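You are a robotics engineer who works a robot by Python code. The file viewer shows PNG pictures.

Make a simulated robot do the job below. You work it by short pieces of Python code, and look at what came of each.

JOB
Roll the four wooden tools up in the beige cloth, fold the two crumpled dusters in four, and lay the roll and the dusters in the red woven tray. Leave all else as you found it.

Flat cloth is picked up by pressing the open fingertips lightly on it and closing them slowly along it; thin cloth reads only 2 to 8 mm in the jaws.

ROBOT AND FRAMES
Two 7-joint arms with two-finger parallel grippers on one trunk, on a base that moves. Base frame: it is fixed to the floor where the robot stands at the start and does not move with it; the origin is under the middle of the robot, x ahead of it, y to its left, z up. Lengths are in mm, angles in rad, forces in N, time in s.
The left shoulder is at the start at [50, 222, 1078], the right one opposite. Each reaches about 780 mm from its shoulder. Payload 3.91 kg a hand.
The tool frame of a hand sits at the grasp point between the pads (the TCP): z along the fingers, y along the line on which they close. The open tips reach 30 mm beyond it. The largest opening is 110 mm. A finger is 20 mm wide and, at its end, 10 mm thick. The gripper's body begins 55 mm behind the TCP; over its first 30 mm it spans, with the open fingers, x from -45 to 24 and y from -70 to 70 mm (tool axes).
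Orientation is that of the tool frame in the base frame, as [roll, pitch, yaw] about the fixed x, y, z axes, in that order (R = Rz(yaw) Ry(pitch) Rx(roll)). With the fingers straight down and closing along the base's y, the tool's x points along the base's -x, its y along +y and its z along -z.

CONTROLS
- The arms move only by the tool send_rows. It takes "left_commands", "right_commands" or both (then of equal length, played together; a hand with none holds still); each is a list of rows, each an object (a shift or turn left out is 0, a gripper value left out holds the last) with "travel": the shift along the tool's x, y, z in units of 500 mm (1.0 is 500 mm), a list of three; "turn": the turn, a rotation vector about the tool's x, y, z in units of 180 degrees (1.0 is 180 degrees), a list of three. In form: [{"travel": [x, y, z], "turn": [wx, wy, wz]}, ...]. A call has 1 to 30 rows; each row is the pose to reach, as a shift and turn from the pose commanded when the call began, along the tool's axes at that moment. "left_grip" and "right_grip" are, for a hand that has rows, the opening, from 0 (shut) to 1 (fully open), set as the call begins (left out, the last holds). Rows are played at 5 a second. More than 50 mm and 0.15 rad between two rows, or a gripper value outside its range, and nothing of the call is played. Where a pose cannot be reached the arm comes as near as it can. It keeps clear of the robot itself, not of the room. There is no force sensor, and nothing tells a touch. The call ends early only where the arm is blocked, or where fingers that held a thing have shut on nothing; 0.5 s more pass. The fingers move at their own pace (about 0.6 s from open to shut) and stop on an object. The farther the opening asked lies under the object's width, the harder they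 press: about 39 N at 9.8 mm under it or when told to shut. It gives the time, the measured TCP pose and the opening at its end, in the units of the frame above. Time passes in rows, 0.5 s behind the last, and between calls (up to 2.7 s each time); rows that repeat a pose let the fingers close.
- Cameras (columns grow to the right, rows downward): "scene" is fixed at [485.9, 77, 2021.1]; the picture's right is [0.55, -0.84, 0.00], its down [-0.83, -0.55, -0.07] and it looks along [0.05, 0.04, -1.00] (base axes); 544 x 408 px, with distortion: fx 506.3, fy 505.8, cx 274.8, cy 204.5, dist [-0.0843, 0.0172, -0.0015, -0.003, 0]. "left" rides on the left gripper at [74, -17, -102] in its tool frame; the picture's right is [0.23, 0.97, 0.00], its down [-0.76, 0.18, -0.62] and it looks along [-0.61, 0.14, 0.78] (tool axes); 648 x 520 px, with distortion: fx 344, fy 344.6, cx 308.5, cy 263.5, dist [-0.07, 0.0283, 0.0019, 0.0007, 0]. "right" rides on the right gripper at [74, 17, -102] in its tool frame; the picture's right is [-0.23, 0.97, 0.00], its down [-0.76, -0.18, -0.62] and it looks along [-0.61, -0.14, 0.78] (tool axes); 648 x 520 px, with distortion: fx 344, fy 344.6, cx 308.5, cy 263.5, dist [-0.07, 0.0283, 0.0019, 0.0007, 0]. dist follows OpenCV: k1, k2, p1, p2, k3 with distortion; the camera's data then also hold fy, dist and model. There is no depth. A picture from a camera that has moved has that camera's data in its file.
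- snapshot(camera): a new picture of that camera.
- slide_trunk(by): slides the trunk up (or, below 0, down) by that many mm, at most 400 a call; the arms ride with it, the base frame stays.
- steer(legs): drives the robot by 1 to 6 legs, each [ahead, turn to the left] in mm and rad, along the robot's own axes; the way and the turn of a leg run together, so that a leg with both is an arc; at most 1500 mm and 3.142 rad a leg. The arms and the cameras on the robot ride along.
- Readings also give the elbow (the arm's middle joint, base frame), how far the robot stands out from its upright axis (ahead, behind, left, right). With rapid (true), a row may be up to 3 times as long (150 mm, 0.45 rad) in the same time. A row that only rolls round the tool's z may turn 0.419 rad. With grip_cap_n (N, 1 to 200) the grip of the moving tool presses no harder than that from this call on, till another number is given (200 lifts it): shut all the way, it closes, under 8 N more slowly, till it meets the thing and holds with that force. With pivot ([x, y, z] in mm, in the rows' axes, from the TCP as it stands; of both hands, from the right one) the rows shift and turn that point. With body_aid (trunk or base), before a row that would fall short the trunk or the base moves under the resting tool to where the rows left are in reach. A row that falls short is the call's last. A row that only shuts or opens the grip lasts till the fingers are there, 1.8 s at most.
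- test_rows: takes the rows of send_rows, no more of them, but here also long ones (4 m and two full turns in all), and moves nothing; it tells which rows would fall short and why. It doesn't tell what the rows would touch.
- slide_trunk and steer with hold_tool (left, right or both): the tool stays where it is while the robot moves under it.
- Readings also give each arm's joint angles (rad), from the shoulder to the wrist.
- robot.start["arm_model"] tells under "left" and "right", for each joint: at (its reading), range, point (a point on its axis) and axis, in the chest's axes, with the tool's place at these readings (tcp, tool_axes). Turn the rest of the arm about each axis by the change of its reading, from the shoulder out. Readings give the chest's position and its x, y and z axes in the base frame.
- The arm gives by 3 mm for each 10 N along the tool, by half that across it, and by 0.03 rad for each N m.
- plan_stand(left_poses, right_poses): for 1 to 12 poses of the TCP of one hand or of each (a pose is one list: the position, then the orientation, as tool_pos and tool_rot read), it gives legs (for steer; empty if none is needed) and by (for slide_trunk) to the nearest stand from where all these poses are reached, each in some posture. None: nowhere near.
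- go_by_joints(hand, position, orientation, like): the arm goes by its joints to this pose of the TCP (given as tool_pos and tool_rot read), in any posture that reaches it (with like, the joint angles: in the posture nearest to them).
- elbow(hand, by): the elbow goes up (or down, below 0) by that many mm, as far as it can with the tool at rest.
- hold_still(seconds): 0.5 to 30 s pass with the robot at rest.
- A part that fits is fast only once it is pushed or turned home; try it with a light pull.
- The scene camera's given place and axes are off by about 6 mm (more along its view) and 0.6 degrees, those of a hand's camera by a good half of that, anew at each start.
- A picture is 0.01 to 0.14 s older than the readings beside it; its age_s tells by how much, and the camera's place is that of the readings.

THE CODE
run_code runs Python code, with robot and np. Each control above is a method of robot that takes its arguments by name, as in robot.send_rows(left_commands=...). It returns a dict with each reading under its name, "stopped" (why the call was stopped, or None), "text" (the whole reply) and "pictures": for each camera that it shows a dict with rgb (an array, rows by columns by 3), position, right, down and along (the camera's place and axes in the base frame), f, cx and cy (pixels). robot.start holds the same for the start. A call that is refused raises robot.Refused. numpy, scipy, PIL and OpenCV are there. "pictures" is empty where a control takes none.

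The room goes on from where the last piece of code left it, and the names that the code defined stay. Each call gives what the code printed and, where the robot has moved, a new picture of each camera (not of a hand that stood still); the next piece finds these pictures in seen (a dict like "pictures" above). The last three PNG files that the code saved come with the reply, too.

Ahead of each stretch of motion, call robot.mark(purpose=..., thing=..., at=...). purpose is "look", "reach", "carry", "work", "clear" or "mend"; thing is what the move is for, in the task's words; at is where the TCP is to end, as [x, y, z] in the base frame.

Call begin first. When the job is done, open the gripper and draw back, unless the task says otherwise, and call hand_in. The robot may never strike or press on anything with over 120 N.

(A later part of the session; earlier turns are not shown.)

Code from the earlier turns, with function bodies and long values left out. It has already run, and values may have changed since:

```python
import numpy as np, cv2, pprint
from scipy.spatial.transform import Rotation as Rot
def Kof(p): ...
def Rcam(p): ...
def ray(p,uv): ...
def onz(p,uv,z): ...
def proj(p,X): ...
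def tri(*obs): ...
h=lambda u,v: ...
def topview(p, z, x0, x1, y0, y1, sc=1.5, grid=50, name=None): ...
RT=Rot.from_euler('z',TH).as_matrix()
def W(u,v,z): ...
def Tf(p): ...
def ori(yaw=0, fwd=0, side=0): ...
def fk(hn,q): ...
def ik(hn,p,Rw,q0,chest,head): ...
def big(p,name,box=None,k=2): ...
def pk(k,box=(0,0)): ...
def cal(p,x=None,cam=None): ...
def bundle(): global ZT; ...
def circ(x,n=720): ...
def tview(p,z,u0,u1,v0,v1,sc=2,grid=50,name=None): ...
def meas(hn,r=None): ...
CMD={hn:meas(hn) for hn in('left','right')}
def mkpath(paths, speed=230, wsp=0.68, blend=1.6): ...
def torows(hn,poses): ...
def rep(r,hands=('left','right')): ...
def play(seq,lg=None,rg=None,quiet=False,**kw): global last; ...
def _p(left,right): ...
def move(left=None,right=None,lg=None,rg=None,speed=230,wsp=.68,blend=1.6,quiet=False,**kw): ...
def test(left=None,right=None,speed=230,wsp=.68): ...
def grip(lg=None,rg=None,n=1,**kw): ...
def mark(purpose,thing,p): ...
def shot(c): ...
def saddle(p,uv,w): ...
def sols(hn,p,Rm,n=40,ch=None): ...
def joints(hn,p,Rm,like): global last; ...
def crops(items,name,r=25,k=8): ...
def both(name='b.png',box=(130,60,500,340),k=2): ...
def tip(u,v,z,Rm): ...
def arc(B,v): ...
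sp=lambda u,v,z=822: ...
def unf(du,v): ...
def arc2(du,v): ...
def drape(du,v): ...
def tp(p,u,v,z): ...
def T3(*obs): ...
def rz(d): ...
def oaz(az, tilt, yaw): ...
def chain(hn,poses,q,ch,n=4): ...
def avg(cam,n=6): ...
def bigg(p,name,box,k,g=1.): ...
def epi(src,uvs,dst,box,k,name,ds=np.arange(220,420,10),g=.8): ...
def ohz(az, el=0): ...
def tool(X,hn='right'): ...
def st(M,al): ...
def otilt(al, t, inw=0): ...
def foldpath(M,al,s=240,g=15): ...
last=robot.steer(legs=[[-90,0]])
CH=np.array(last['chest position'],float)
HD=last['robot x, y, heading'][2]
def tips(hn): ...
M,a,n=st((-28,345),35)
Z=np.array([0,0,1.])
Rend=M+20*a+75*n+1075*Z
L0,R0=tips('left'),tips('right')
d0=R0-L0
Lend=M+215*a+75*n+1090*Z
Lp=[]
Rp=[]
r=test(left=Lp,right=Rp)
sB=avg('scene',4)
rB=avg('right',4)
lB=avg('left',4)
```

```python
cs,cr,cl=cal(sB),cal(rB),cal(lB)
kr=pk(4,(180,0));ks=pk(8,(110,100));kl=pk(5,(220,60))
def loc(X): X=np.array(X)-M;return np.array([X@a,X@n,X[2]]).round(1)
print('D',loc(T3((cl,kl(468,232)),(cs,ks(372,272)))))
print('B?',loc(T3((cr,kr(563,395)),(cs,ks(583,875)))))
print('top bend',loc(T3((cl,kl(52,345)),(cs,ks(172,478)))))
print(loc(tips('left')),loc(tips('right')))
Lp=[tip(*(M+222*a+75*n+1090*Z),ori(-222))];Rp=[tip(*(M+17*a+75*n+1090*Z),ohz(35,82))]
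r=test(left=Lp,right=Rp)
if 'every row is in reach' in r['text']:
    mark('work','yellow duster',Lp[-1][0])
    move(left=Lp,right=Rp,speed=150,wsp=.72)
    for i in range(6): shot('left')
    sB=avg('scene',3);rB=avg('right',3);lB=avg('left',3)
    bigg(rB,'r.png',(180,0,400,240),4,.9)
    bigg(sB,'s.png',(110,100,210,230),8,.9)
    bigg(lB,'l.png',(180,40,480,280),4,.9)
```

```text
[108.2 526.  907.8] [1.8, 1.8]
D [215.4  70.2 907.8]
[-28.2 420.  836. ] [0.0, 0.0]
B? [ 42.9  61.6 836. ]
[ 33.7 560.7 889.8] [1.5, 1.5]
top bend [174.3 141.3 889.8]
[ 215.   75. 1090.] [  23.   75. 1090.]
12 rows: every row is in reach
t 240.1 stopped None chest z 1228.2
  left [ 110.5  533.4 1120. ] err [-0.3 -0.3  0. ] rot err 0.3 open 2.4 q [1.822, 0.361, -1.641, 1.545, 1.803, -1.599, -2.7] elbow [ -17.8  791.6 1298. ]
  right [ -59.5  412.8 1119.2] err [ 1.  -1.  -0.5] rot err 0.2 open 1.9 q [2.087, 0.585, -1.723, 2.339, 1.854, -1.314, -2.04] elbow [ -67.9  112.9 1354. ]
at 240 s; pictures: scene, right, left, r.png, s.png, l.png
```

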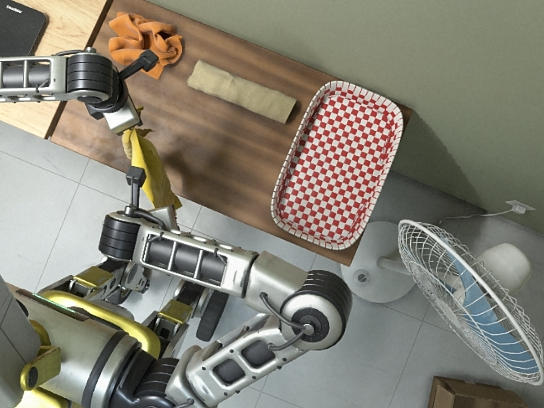

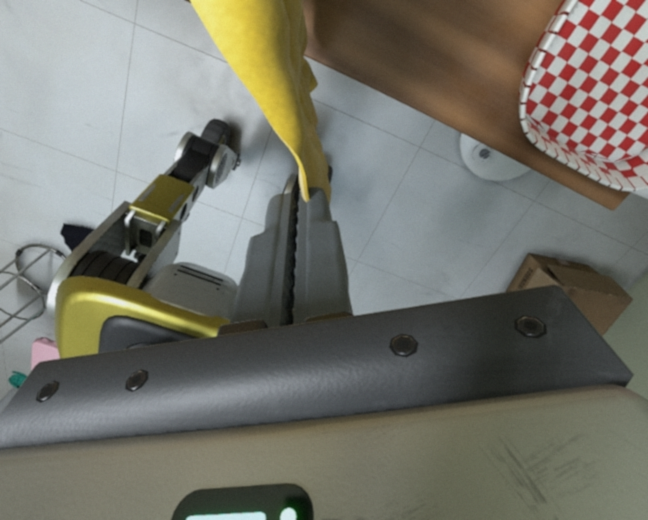

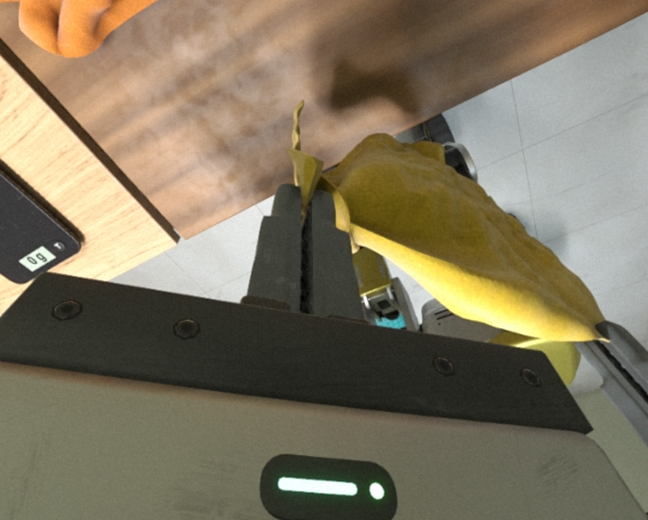

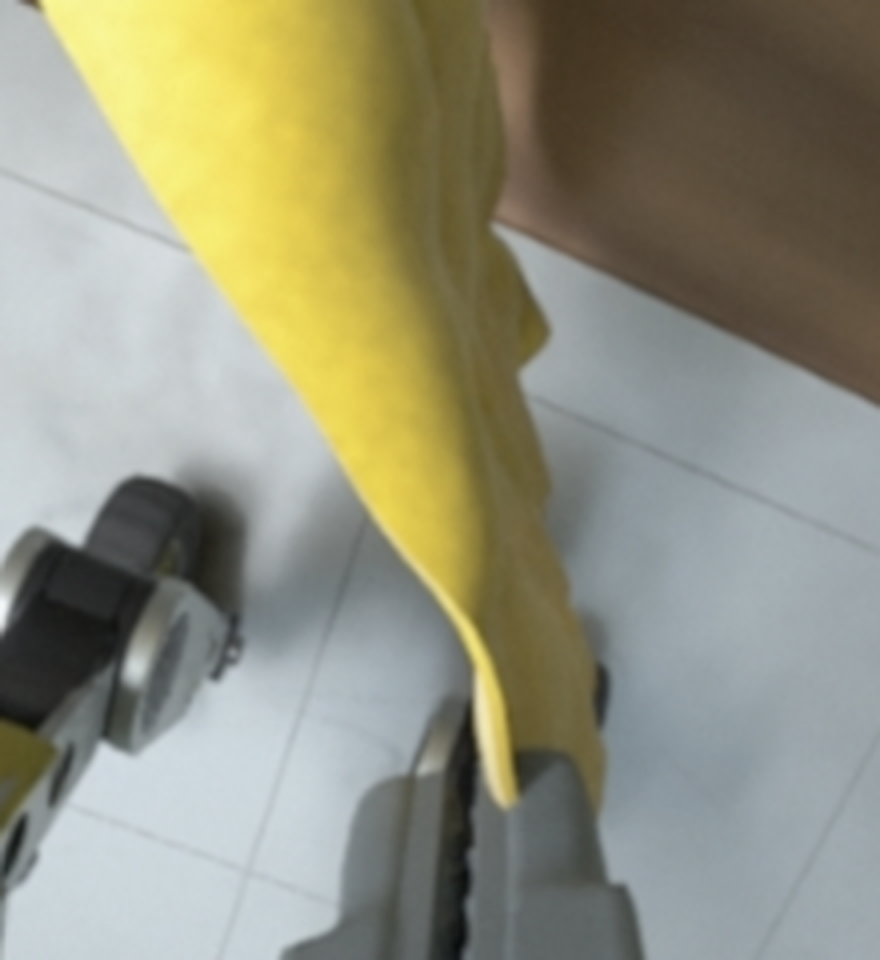

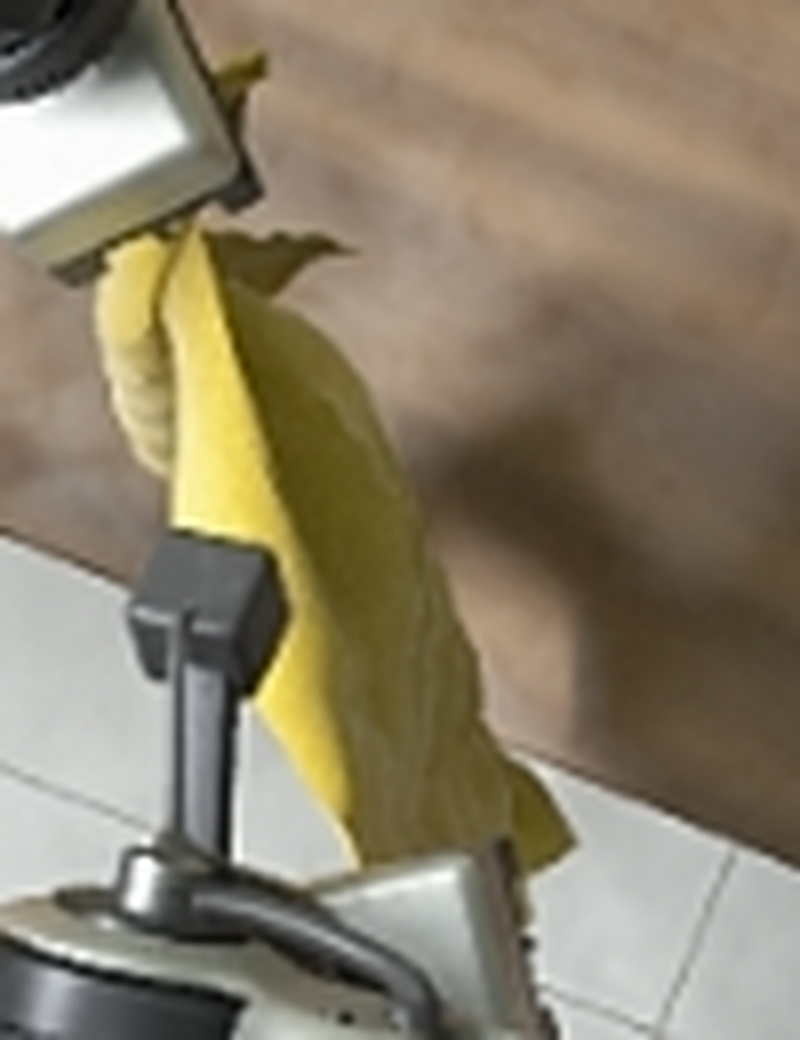

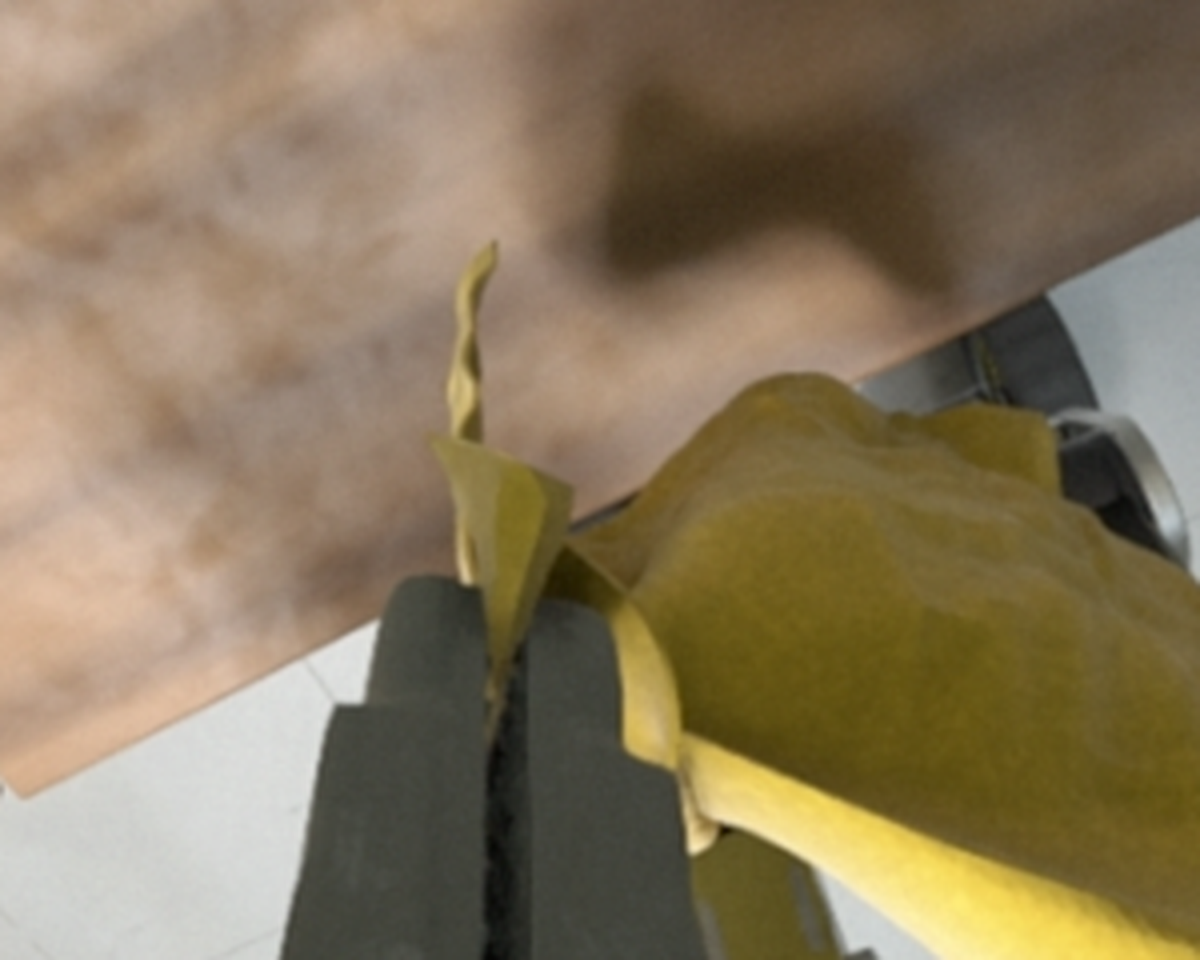

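```python
Lp=[tip(122,590,985,ori(-220)),tip(125,670,885,ori(-216)),tip(122,735,813,ori(-212))]
Rp=[tip(-35,462,1005,ohz(38,80)),tip(-14,535,925,ohz(44,76)),tip(0,590,870,ohz(50,72))]
for l,r_ in zip(Lp,Rp): print(np.linalg.norm((l[0]+30*l[1][:,2])-(r_[0]+30*r_[1][:,2])), Tf(r_[0]+r_[1]@[90,17,-105]),Tf(l[0]))
r=test(left=Lp,right=Rp)
if 'every row is in reach' in r['text']:
    mark('mend','yellow duster',Lp[-1][0])
    move(left=Lp,right=Rp,speed=190)
    sB=avg('scene',2);rB=avg('right',2);lB=avg('left',2)
    bigg(rB,'r.png',(0,0,648,400),2,.9)
    bigg(sB,'s.png',(0,25,260,255),4,.9)
    bigg(lB,'l.png',(0,0,648,400),2,.9)
```

```text
203.5509764162286 [  26.8  488.7 1153.6] [ 122.  590. 1015.]
197.85348114198044 [  37.1  560.7 1077.8] [125. 670. 915.]
197.88380428928488 [  41.2  612.7 1026.2] [122. 735. 843.]
10 rows: every row is in reach
t 243.1 stopped None chest z 1226.0
  left [121.2 735.4 842.4] err [-0.8  0.4 -0.6] rot err 0.2 open 2.4 q [1.363, 0.763, -1.918, 1.478, 1.449, -1.073, -2.929] elbow [ -72.9  896.9 1172. ]
  right [ -5.4 581.9 897.7] err [ 0.6 -1.  -0.8] rot err 0.1 open 1.9 q [1.564, -0.028, -2.066, 1.77, 1.133, -0.927, -2.012] elbow [   2.   285.8 1214. ]
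at 243 s; pictures: scene, right, left, r.png, s.png, l.png
```

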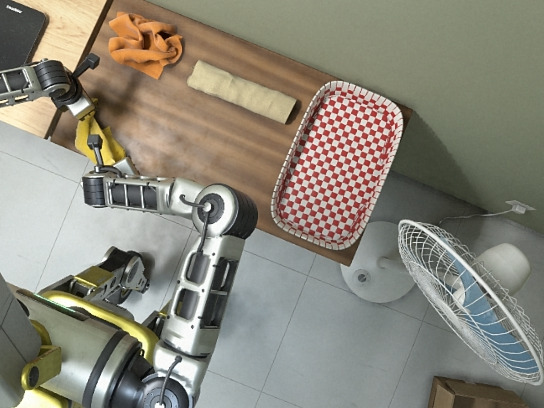

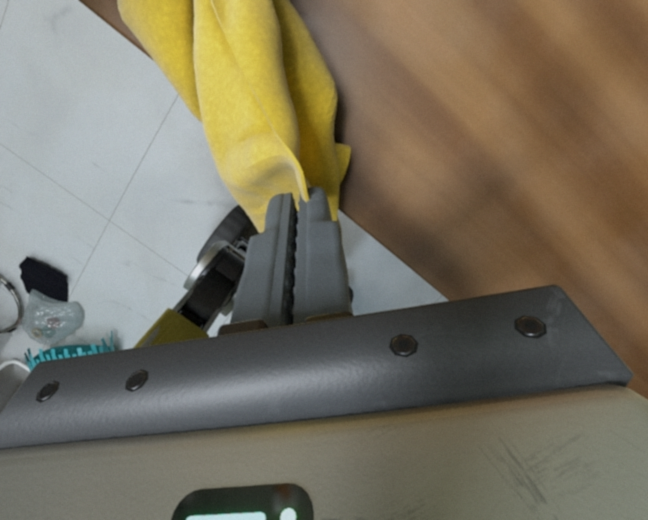

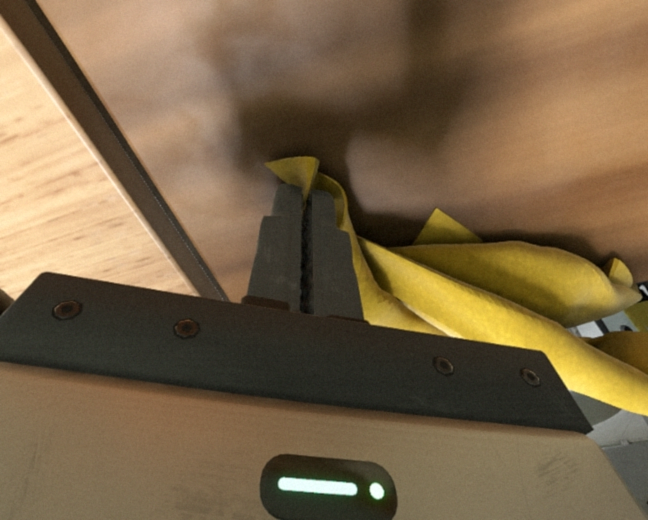

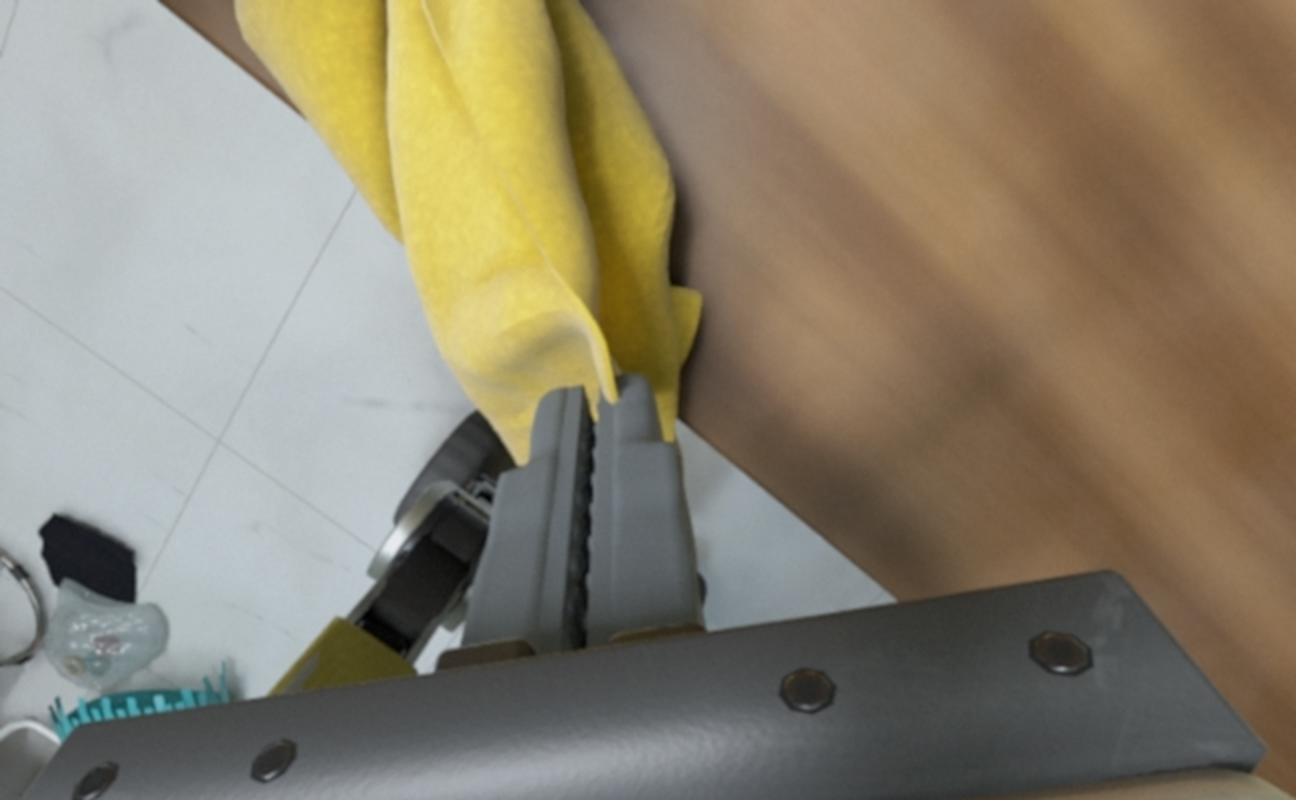

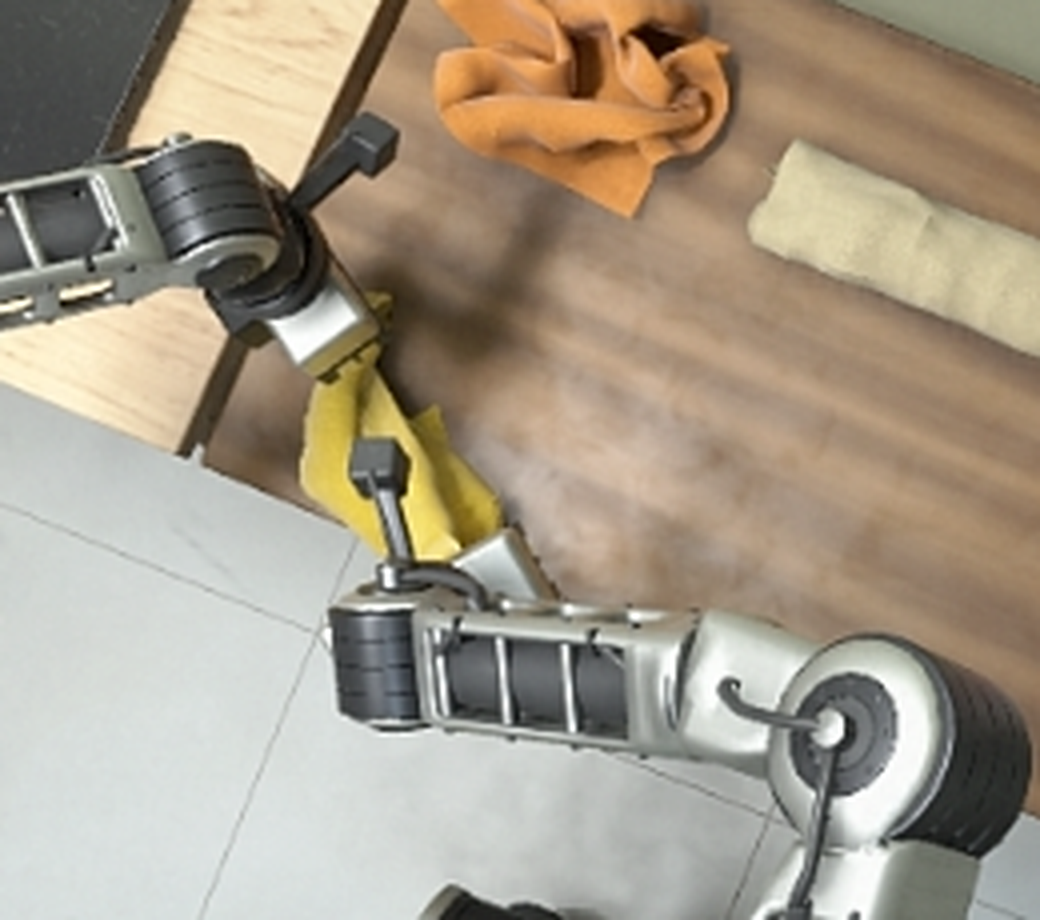

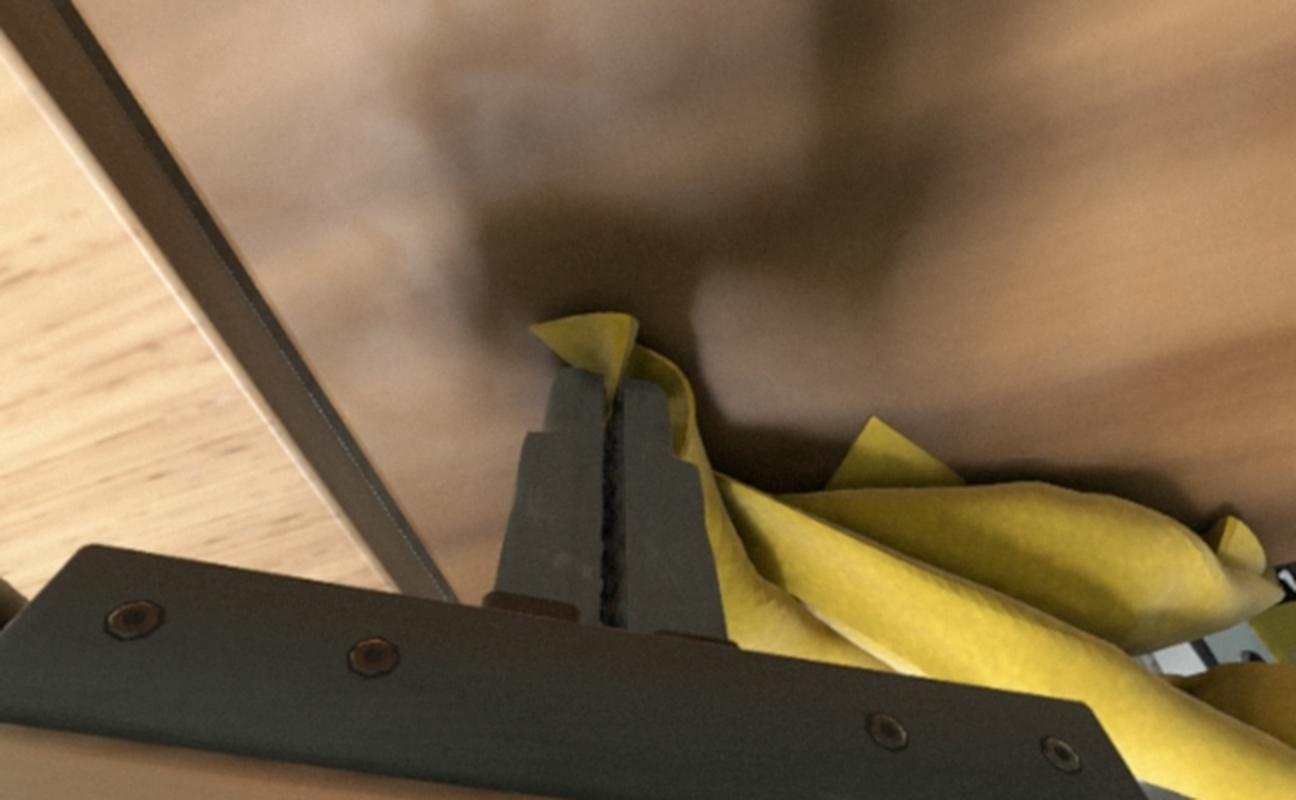

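```python
mark('mend','yellow duster',tip(135,735,890,ori(-150))[0])
move(left=[tip(124,737,818,ori(-212)),tip(130,740,870,ori(-200)),tip(135,735,890,ori(-150))],lg=28,speed=[15,160,160],wsp=.72)
sB=avg('scene',2);rB=avg('right',2);lB=avg('left',2)
bigg(rB,'r.png',(0,0,648,400),2,.9)
bigg(sB,'s.png',(30,60,180,190),7,.9)
bigg(lB,'l.png',(0,0,648,400),2,.9)
```

```text
t 246.2 stopped None chest z 1229.1
  left [134.8 735.  920. ] err [-0.2 -0.   0. ] rot err 0.2 open 28.4 q [1.489, 0.808, -1.845, 1.548, 1.518, -1.236, -1.857] elbow [ -76.1  906.7 1206. ]
at 246 s; pictures: scene, left, r.png, s.png, l.png
```

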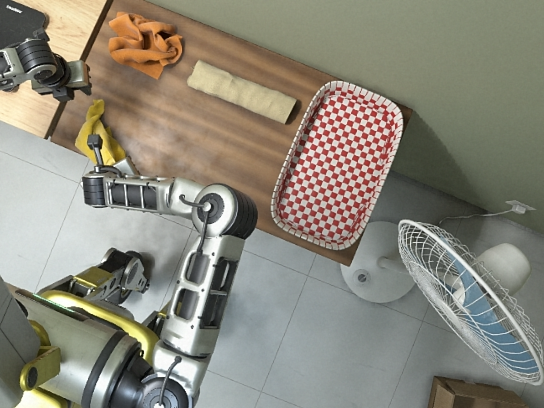

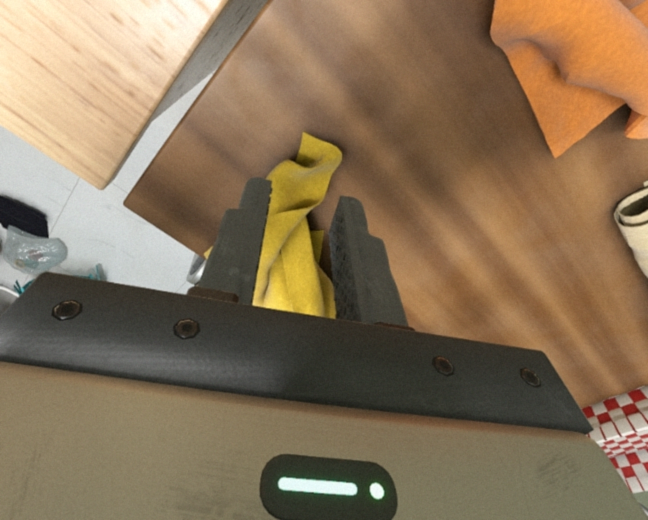

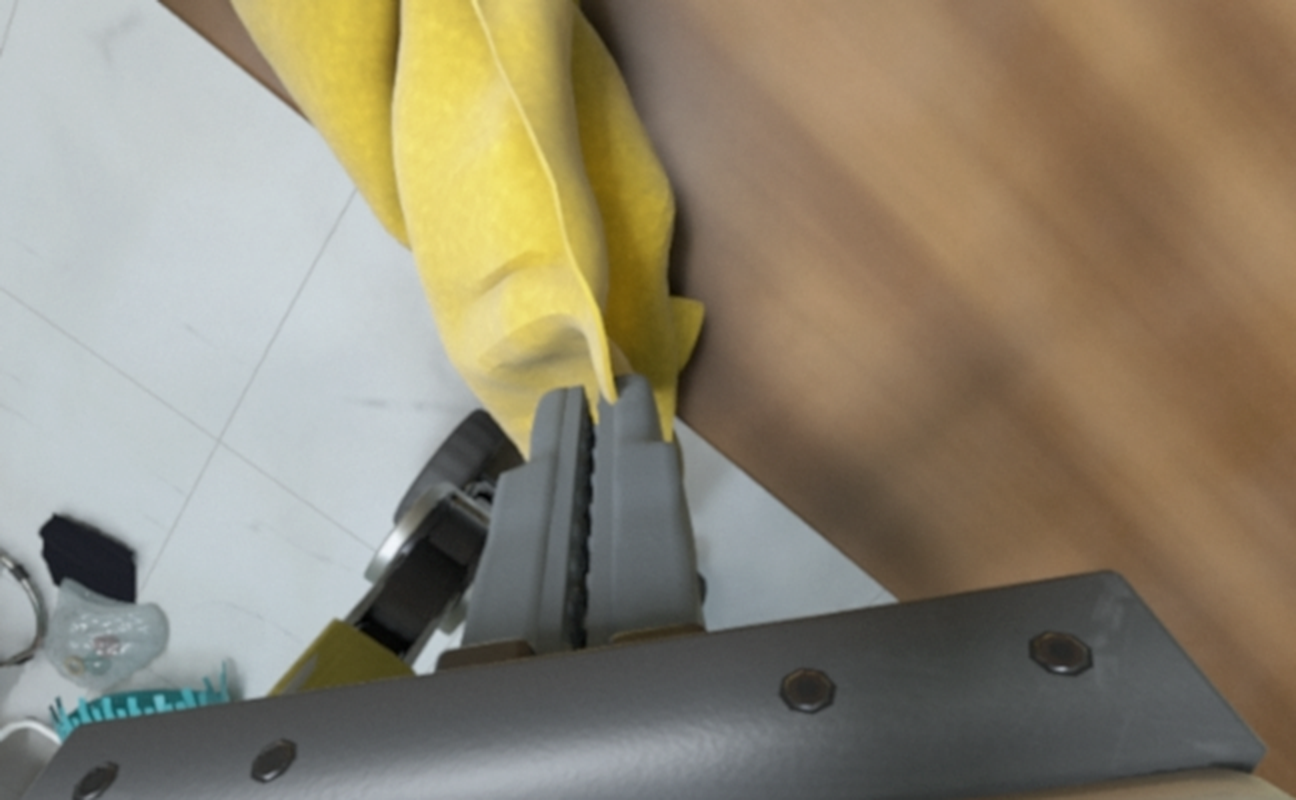

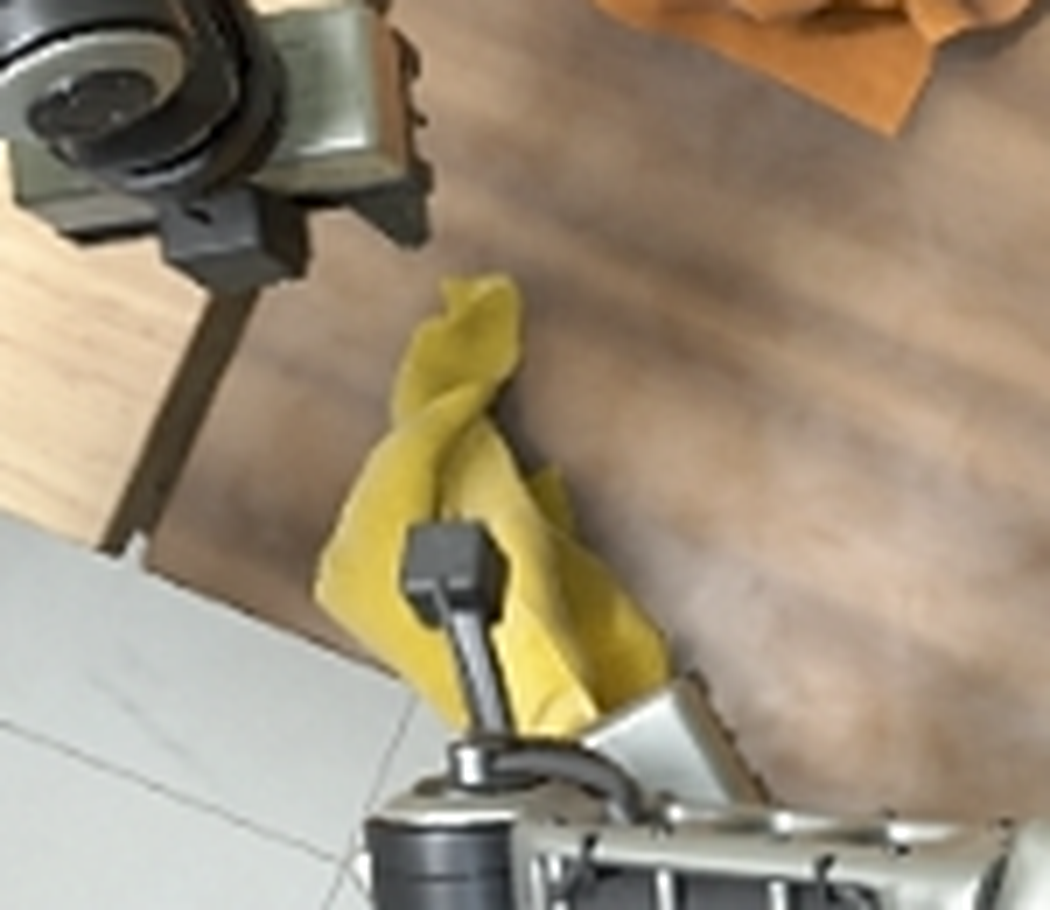

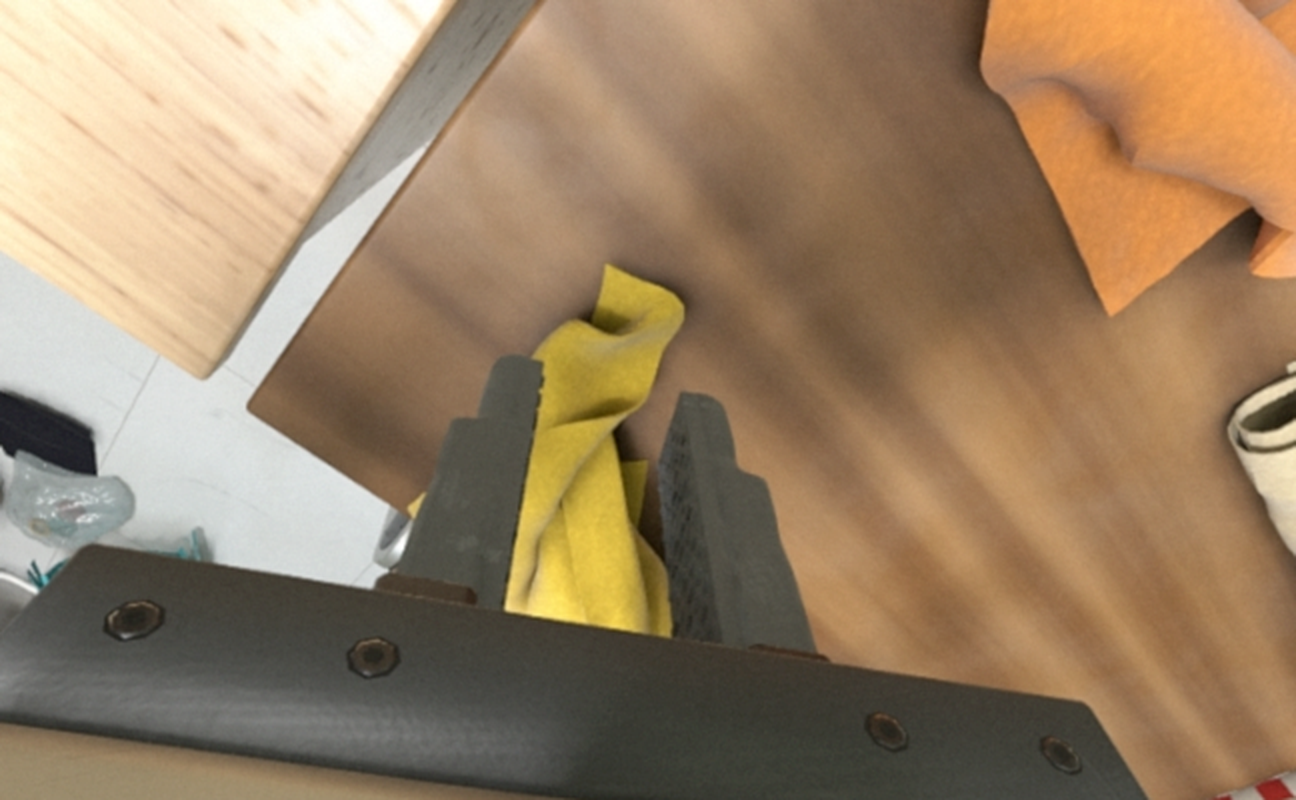

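```python
sB=avg('scene',8);lB=avg('left',8)
bigg(sB,'s.png',(78,90,118,135),22,1.)
bigg(lB,'l.png',(250,115,360,260),8,1.1)
cs,cl=cal(sB),cal(lB)
T3((cl,pk(2)(607,265)),(cs,pk(7,(30,60))(443,280)))
T3((cl,pk(2)(686,308)),(cs,pk(7,(30,60))(513,280)))
T3((cl,pk(2)(648,461)),(cs,pk(7,(30,60))(557,467)))
```

```text
[137.3 739.1 797.8] [0.6, 0.6]
[146.1 712.5 805. ] [1.0, 1.0]
[ 91.5 674.9 794.9] [1.1, 1.1]
at 246 s; pictures: s.png, l.png
```

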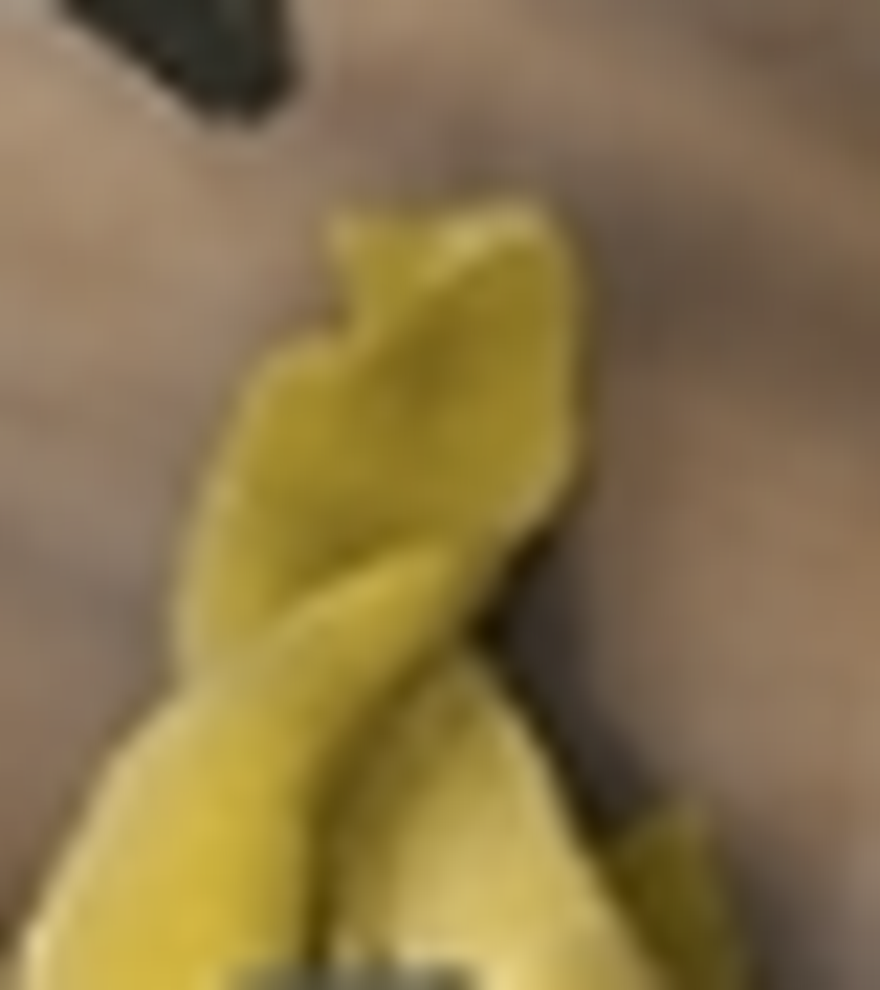

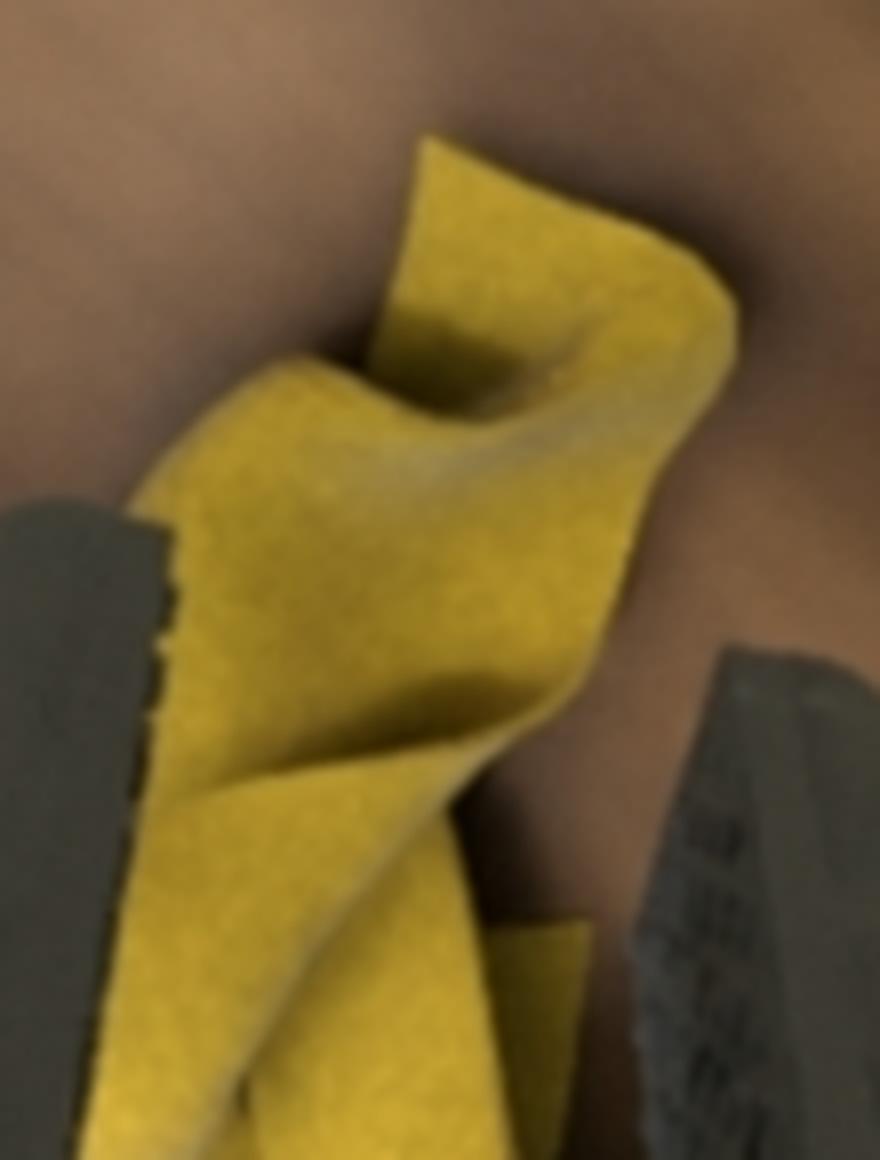

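```python
qL=np.array(last['left_joint angles']);qR=np.array(last['right_joint angles'])
for az,el in[(-60,15),(-70,10),(-45,10),(-90,10)]:
    P=[tip(120,735,940,ori(-70,10,-10)),tip(100,720,980,ori(10,15,-30)),tip(70,680,1000,ohz(az,el))]
    print(az,el,[round(np.degrees(Rot.from_matrix(P[i][1].T@P[i+1][1]).magnitude())) for i in range(2)],chain('left',P,qL,CH,8))
    P=[tip(120,735,940,ori(-200,10,-10)),tip(70,680,1000,ohz(az,el))]
    print('   cw',chain('left',P,qL,CH,8))
    Rf=ohz(az,el)@np.diag([-1,-1,1.]);P=[tip(120,735,940,ori(-100,10,-20)),tip(70,680,1000,Rf)]
    print('   cam down',chain('left',P,qL,CH,8))
for yw in(-200,-230,-250):
    P=[tip(40,540,1000,ori(-170)),tip(110,450,1180,oaz(yw+90,20,yw))]
    print('R',yw,chain('right',P,qR,CH,8))
```

```text
-60 15 [80, 117] (np.float64(0.0), [0.09, 1.37, -0.57, 2.01, 2.83, -0.46, 1.33], array([-272.2,  994.4, 1160.4]), array([ -36.3,  864. , 1056.9]))
   cw (np.float64(17.4), [1.58, 1.43, -2.21, 2.01, 0.33, 0.46, -2.36], array([-237. ,  997.1, 1216.2]), array([ -36.3,  864. , 1056.9]))
   cam down (np.float64(0.0), [0.09, 1.37, -0.58, 2.01, 2.83, -0.46, -1.81], array([-272.2,  994.4, 1160.4]), array([ -36.3,  864. , 1056.9]))
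-70 10 [80, 113] (np.float64(0.0), [0.26, 1.28, -0.7, 1.82, 2.83, -0.76, 1.28], array([-255.2,  986.1, 1137.3]), array([  -4.1,  883.6, 1038.2]))
   cw (np.float64(37.0), [1.65, 1.3, -2.34, 1.82, 0.36, 0.76, -2.4], array([-201.6,  987.9, 1221.2]), array([  -4.1,  883.6, 1038.2]))
   cam down (np.float64(0.0), [0.26, 1.28, -0.7, 1.82, 2.83, -0.76, -1.86], array([-255.1,  986.1, 1137.3]), array([  -4.1,  883.6, 1038.2]))
-45 10 [80, 127] (np.float64(0.0), [-0.39, 1.19, -0.15, 2.16, 2.83, -0.18, 1.23], array([-319.5,  980. , 1115.6]), array([ -83.2,  833.2, 1038.2]))
   cw (np.float64(0.0), [-0.31, 1.31, -0.3, 2.16, 0.43, 0.18, -2.6], array([-301.9,  990.4, 1142.3]), array([ -83.2,  833.2, 1038.2]))
   cam down (np.float64(0.0), [-0.39, 1.19, -0.15, 2.16, 2.83, -0.18, -1.91], array([-319.4,  980. , 1115.7]), array([ -83.2,  833.2, 1038.2]))
-90 10 [80, 103] (np.float64(0.0), [0.85, 1.16, -1.25, 1.51, 2.83, -1.18, 1.26], array([-188.7,  970.3, 1143.3]), array([  70. ,  896.7, 1038.2]))
   cw (np.float64(58.8), [1.59, 1.1, -2.26, 1.51, 0.16, 1.16, -2.23], array([-146.6,  963.3, 1217.1]), array([  70. ,  896.7, 1038.2]))
   cam down (np.float64(0.0), [0.85, 1.16, -1.25, 1.51, 2.83, -1.18, -1.89], array([-188.6,  970.3, 1143.3]), array([  70. ,  896.7, 1038.2]))
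R -200 (np.float64(0.0), [2.05, -0.02, -1.79, 1.04, 2.02, -1.97, -1.79], array([ -28.9,  285.1, 1360.5]), array([ 135.7,  520.7, 1386.7]))
R -230 (np.float64(0.0), [2.04, -0.03, -1.87, 0.91, 2.2, -1.98, -1.37], array([ -27.9,  288. , 1357.9]), array([ 167.6,  498.4, 1386.7]))
R -250 (np.float64(0.0), [2.01, 0.02, -1.83, 0.89, 2.24, -1.97, -1.04], array([ -23.1,  274.7, 1350. ]), array([ 180.7,  475.7, 1386.7]))
at 246 s; pictures: none, as the robot has not moved
```

```python
Lp=[tip(135,745,950,ori(-70,8,-8)),tip(115,730,990,ori(10,15,-30)),tip(85,690,1010,ohz(-80,22))]
Rp=[tip(35,560,1000,ori(-160,5,3)),tip(75,490,1130,ori(-205)),tip(90,450,1190,oaz(-155,8,-245))]
print(chain('left',Lp,qL,CH,8));print(chain('right',Rp,qR,CH,8))
r=test(left=Lp,right=Rp)
if 'every row is in reach' in r['text']:
    mark('mend','yellow duster',Rp[-1][0])
    move(left=Lp,right=Rp,lg=45,speed=200,wsp=.72)
    for i in range(8): shot('left')
    sB=avg('scene',2);rB=avg('right',2);lB=avg('left',2)
    bigg(rB,'r.png',(0,0,648,400),2,.9)
    bigg(sB,'s.png',(0,25,260,255),4,.9)
    bigg(lB,'l.png',(0,0,648,400),2,.8)
```

```text
(np.float64(0.0), [1.33, 1.3, -1.73, 1.71, 2.82, -0.88, 1.39], array([-200.3,  986.3, 1201.1]), array([  49.6,  890.9, 1092.4]))
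(np.float64(0.0), [2.11, 0.19, -1.77, 1.28, 2.18, -1.76, -0.94], array([ -38.8,  222.5, 1376.1]), array([ 117.7,  462.9, 1407.9]))
36 rows: left hand would fall short: row 22, 23, 24, 25, 26, 27, 28, 29, 30 (row 22: joint 7 at its end (1 is at the shoulder); short by 1.0 mm and 1.745 rad; another posture of the arm reaches the last pose; with body_aid the robot looks for a place from which the rows are in reach)
at 246 s; pictures: scene
```

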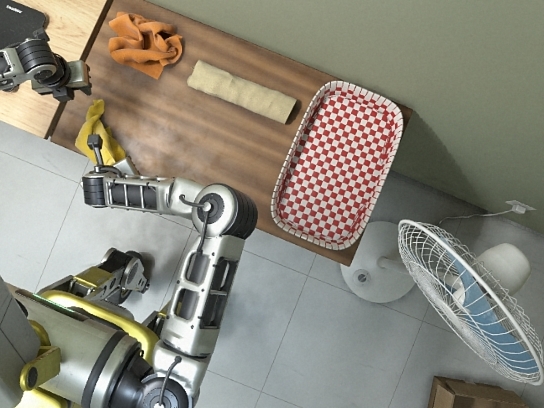

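```python
def ohd(az,el): return ohz(az,el)@np.diag([-1,-1,1.])
Lp=[tip(130,740,950,ori(-125,5,-15)),tip(115,725,1000,ori(-100,10,-42)),tip(85,690,1020,ohd(-80,15))]
print(chain('left',Lp,qL,CH,8),[Tf(p+Rm@[96,-17,-110]) for p,Rm in Lp])
r=test(left=Lp,right=Rp)
if 'every row is in reach' in r['text']:
    mark('mend','yellow duster',Rp[-1][0])
    move(left=Lp,right=Rp,lg=45,speed=200,wsp=.72)
    for i in range(8): shot('left')
    sB=avg('scene',2);rB=avg('right',2);lB=avg('left',2)
    bigg(rB,'r.png',(0,0,648,400),2,.9)
    bigg(sB,'s.png',(0,25,260,255),4,.9)
    bigg(lB,'l.png',(0,0,648,400),2,.8)
```

```text
(np.float64(0.0), [0.94, 1.29, -1.3, 1.67, 2.83, -0.96, -1.78], array([-210.5,  985.3, 1172.1]), array([  48.1,  899.3, 1076.9])) [array([ 161.2,  861.6, 1065.5]), array([ 108.2,  891.1, 1038.2]), array([ 40.5, 844.7, 963.5])]
17 rows: every row is in reach
t 249.9 stopped None chest z 1227.7
  left [  79.6  719.3 1027.3] err [-0.4  0.8 -0.5] rot err 0.2 open 45.4 q [1.026, 1.299, -1.414, 1.676, 2.876, -0.949, -1.822] elbow [-208.5  986.1 1179. ]
  right [  94.5  450.9 1219.3] err [ 0.8 -0.9 -0.4] rot err 0.2 open 1.9 q [2.105, 0.195, -1.765, 1.278, 2.178, -1.763, -0.944] elbow [ -38.7  222.3 1375. ]
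at 250 s; pictures: scene, right, left, r.png, s.png, l.png
```

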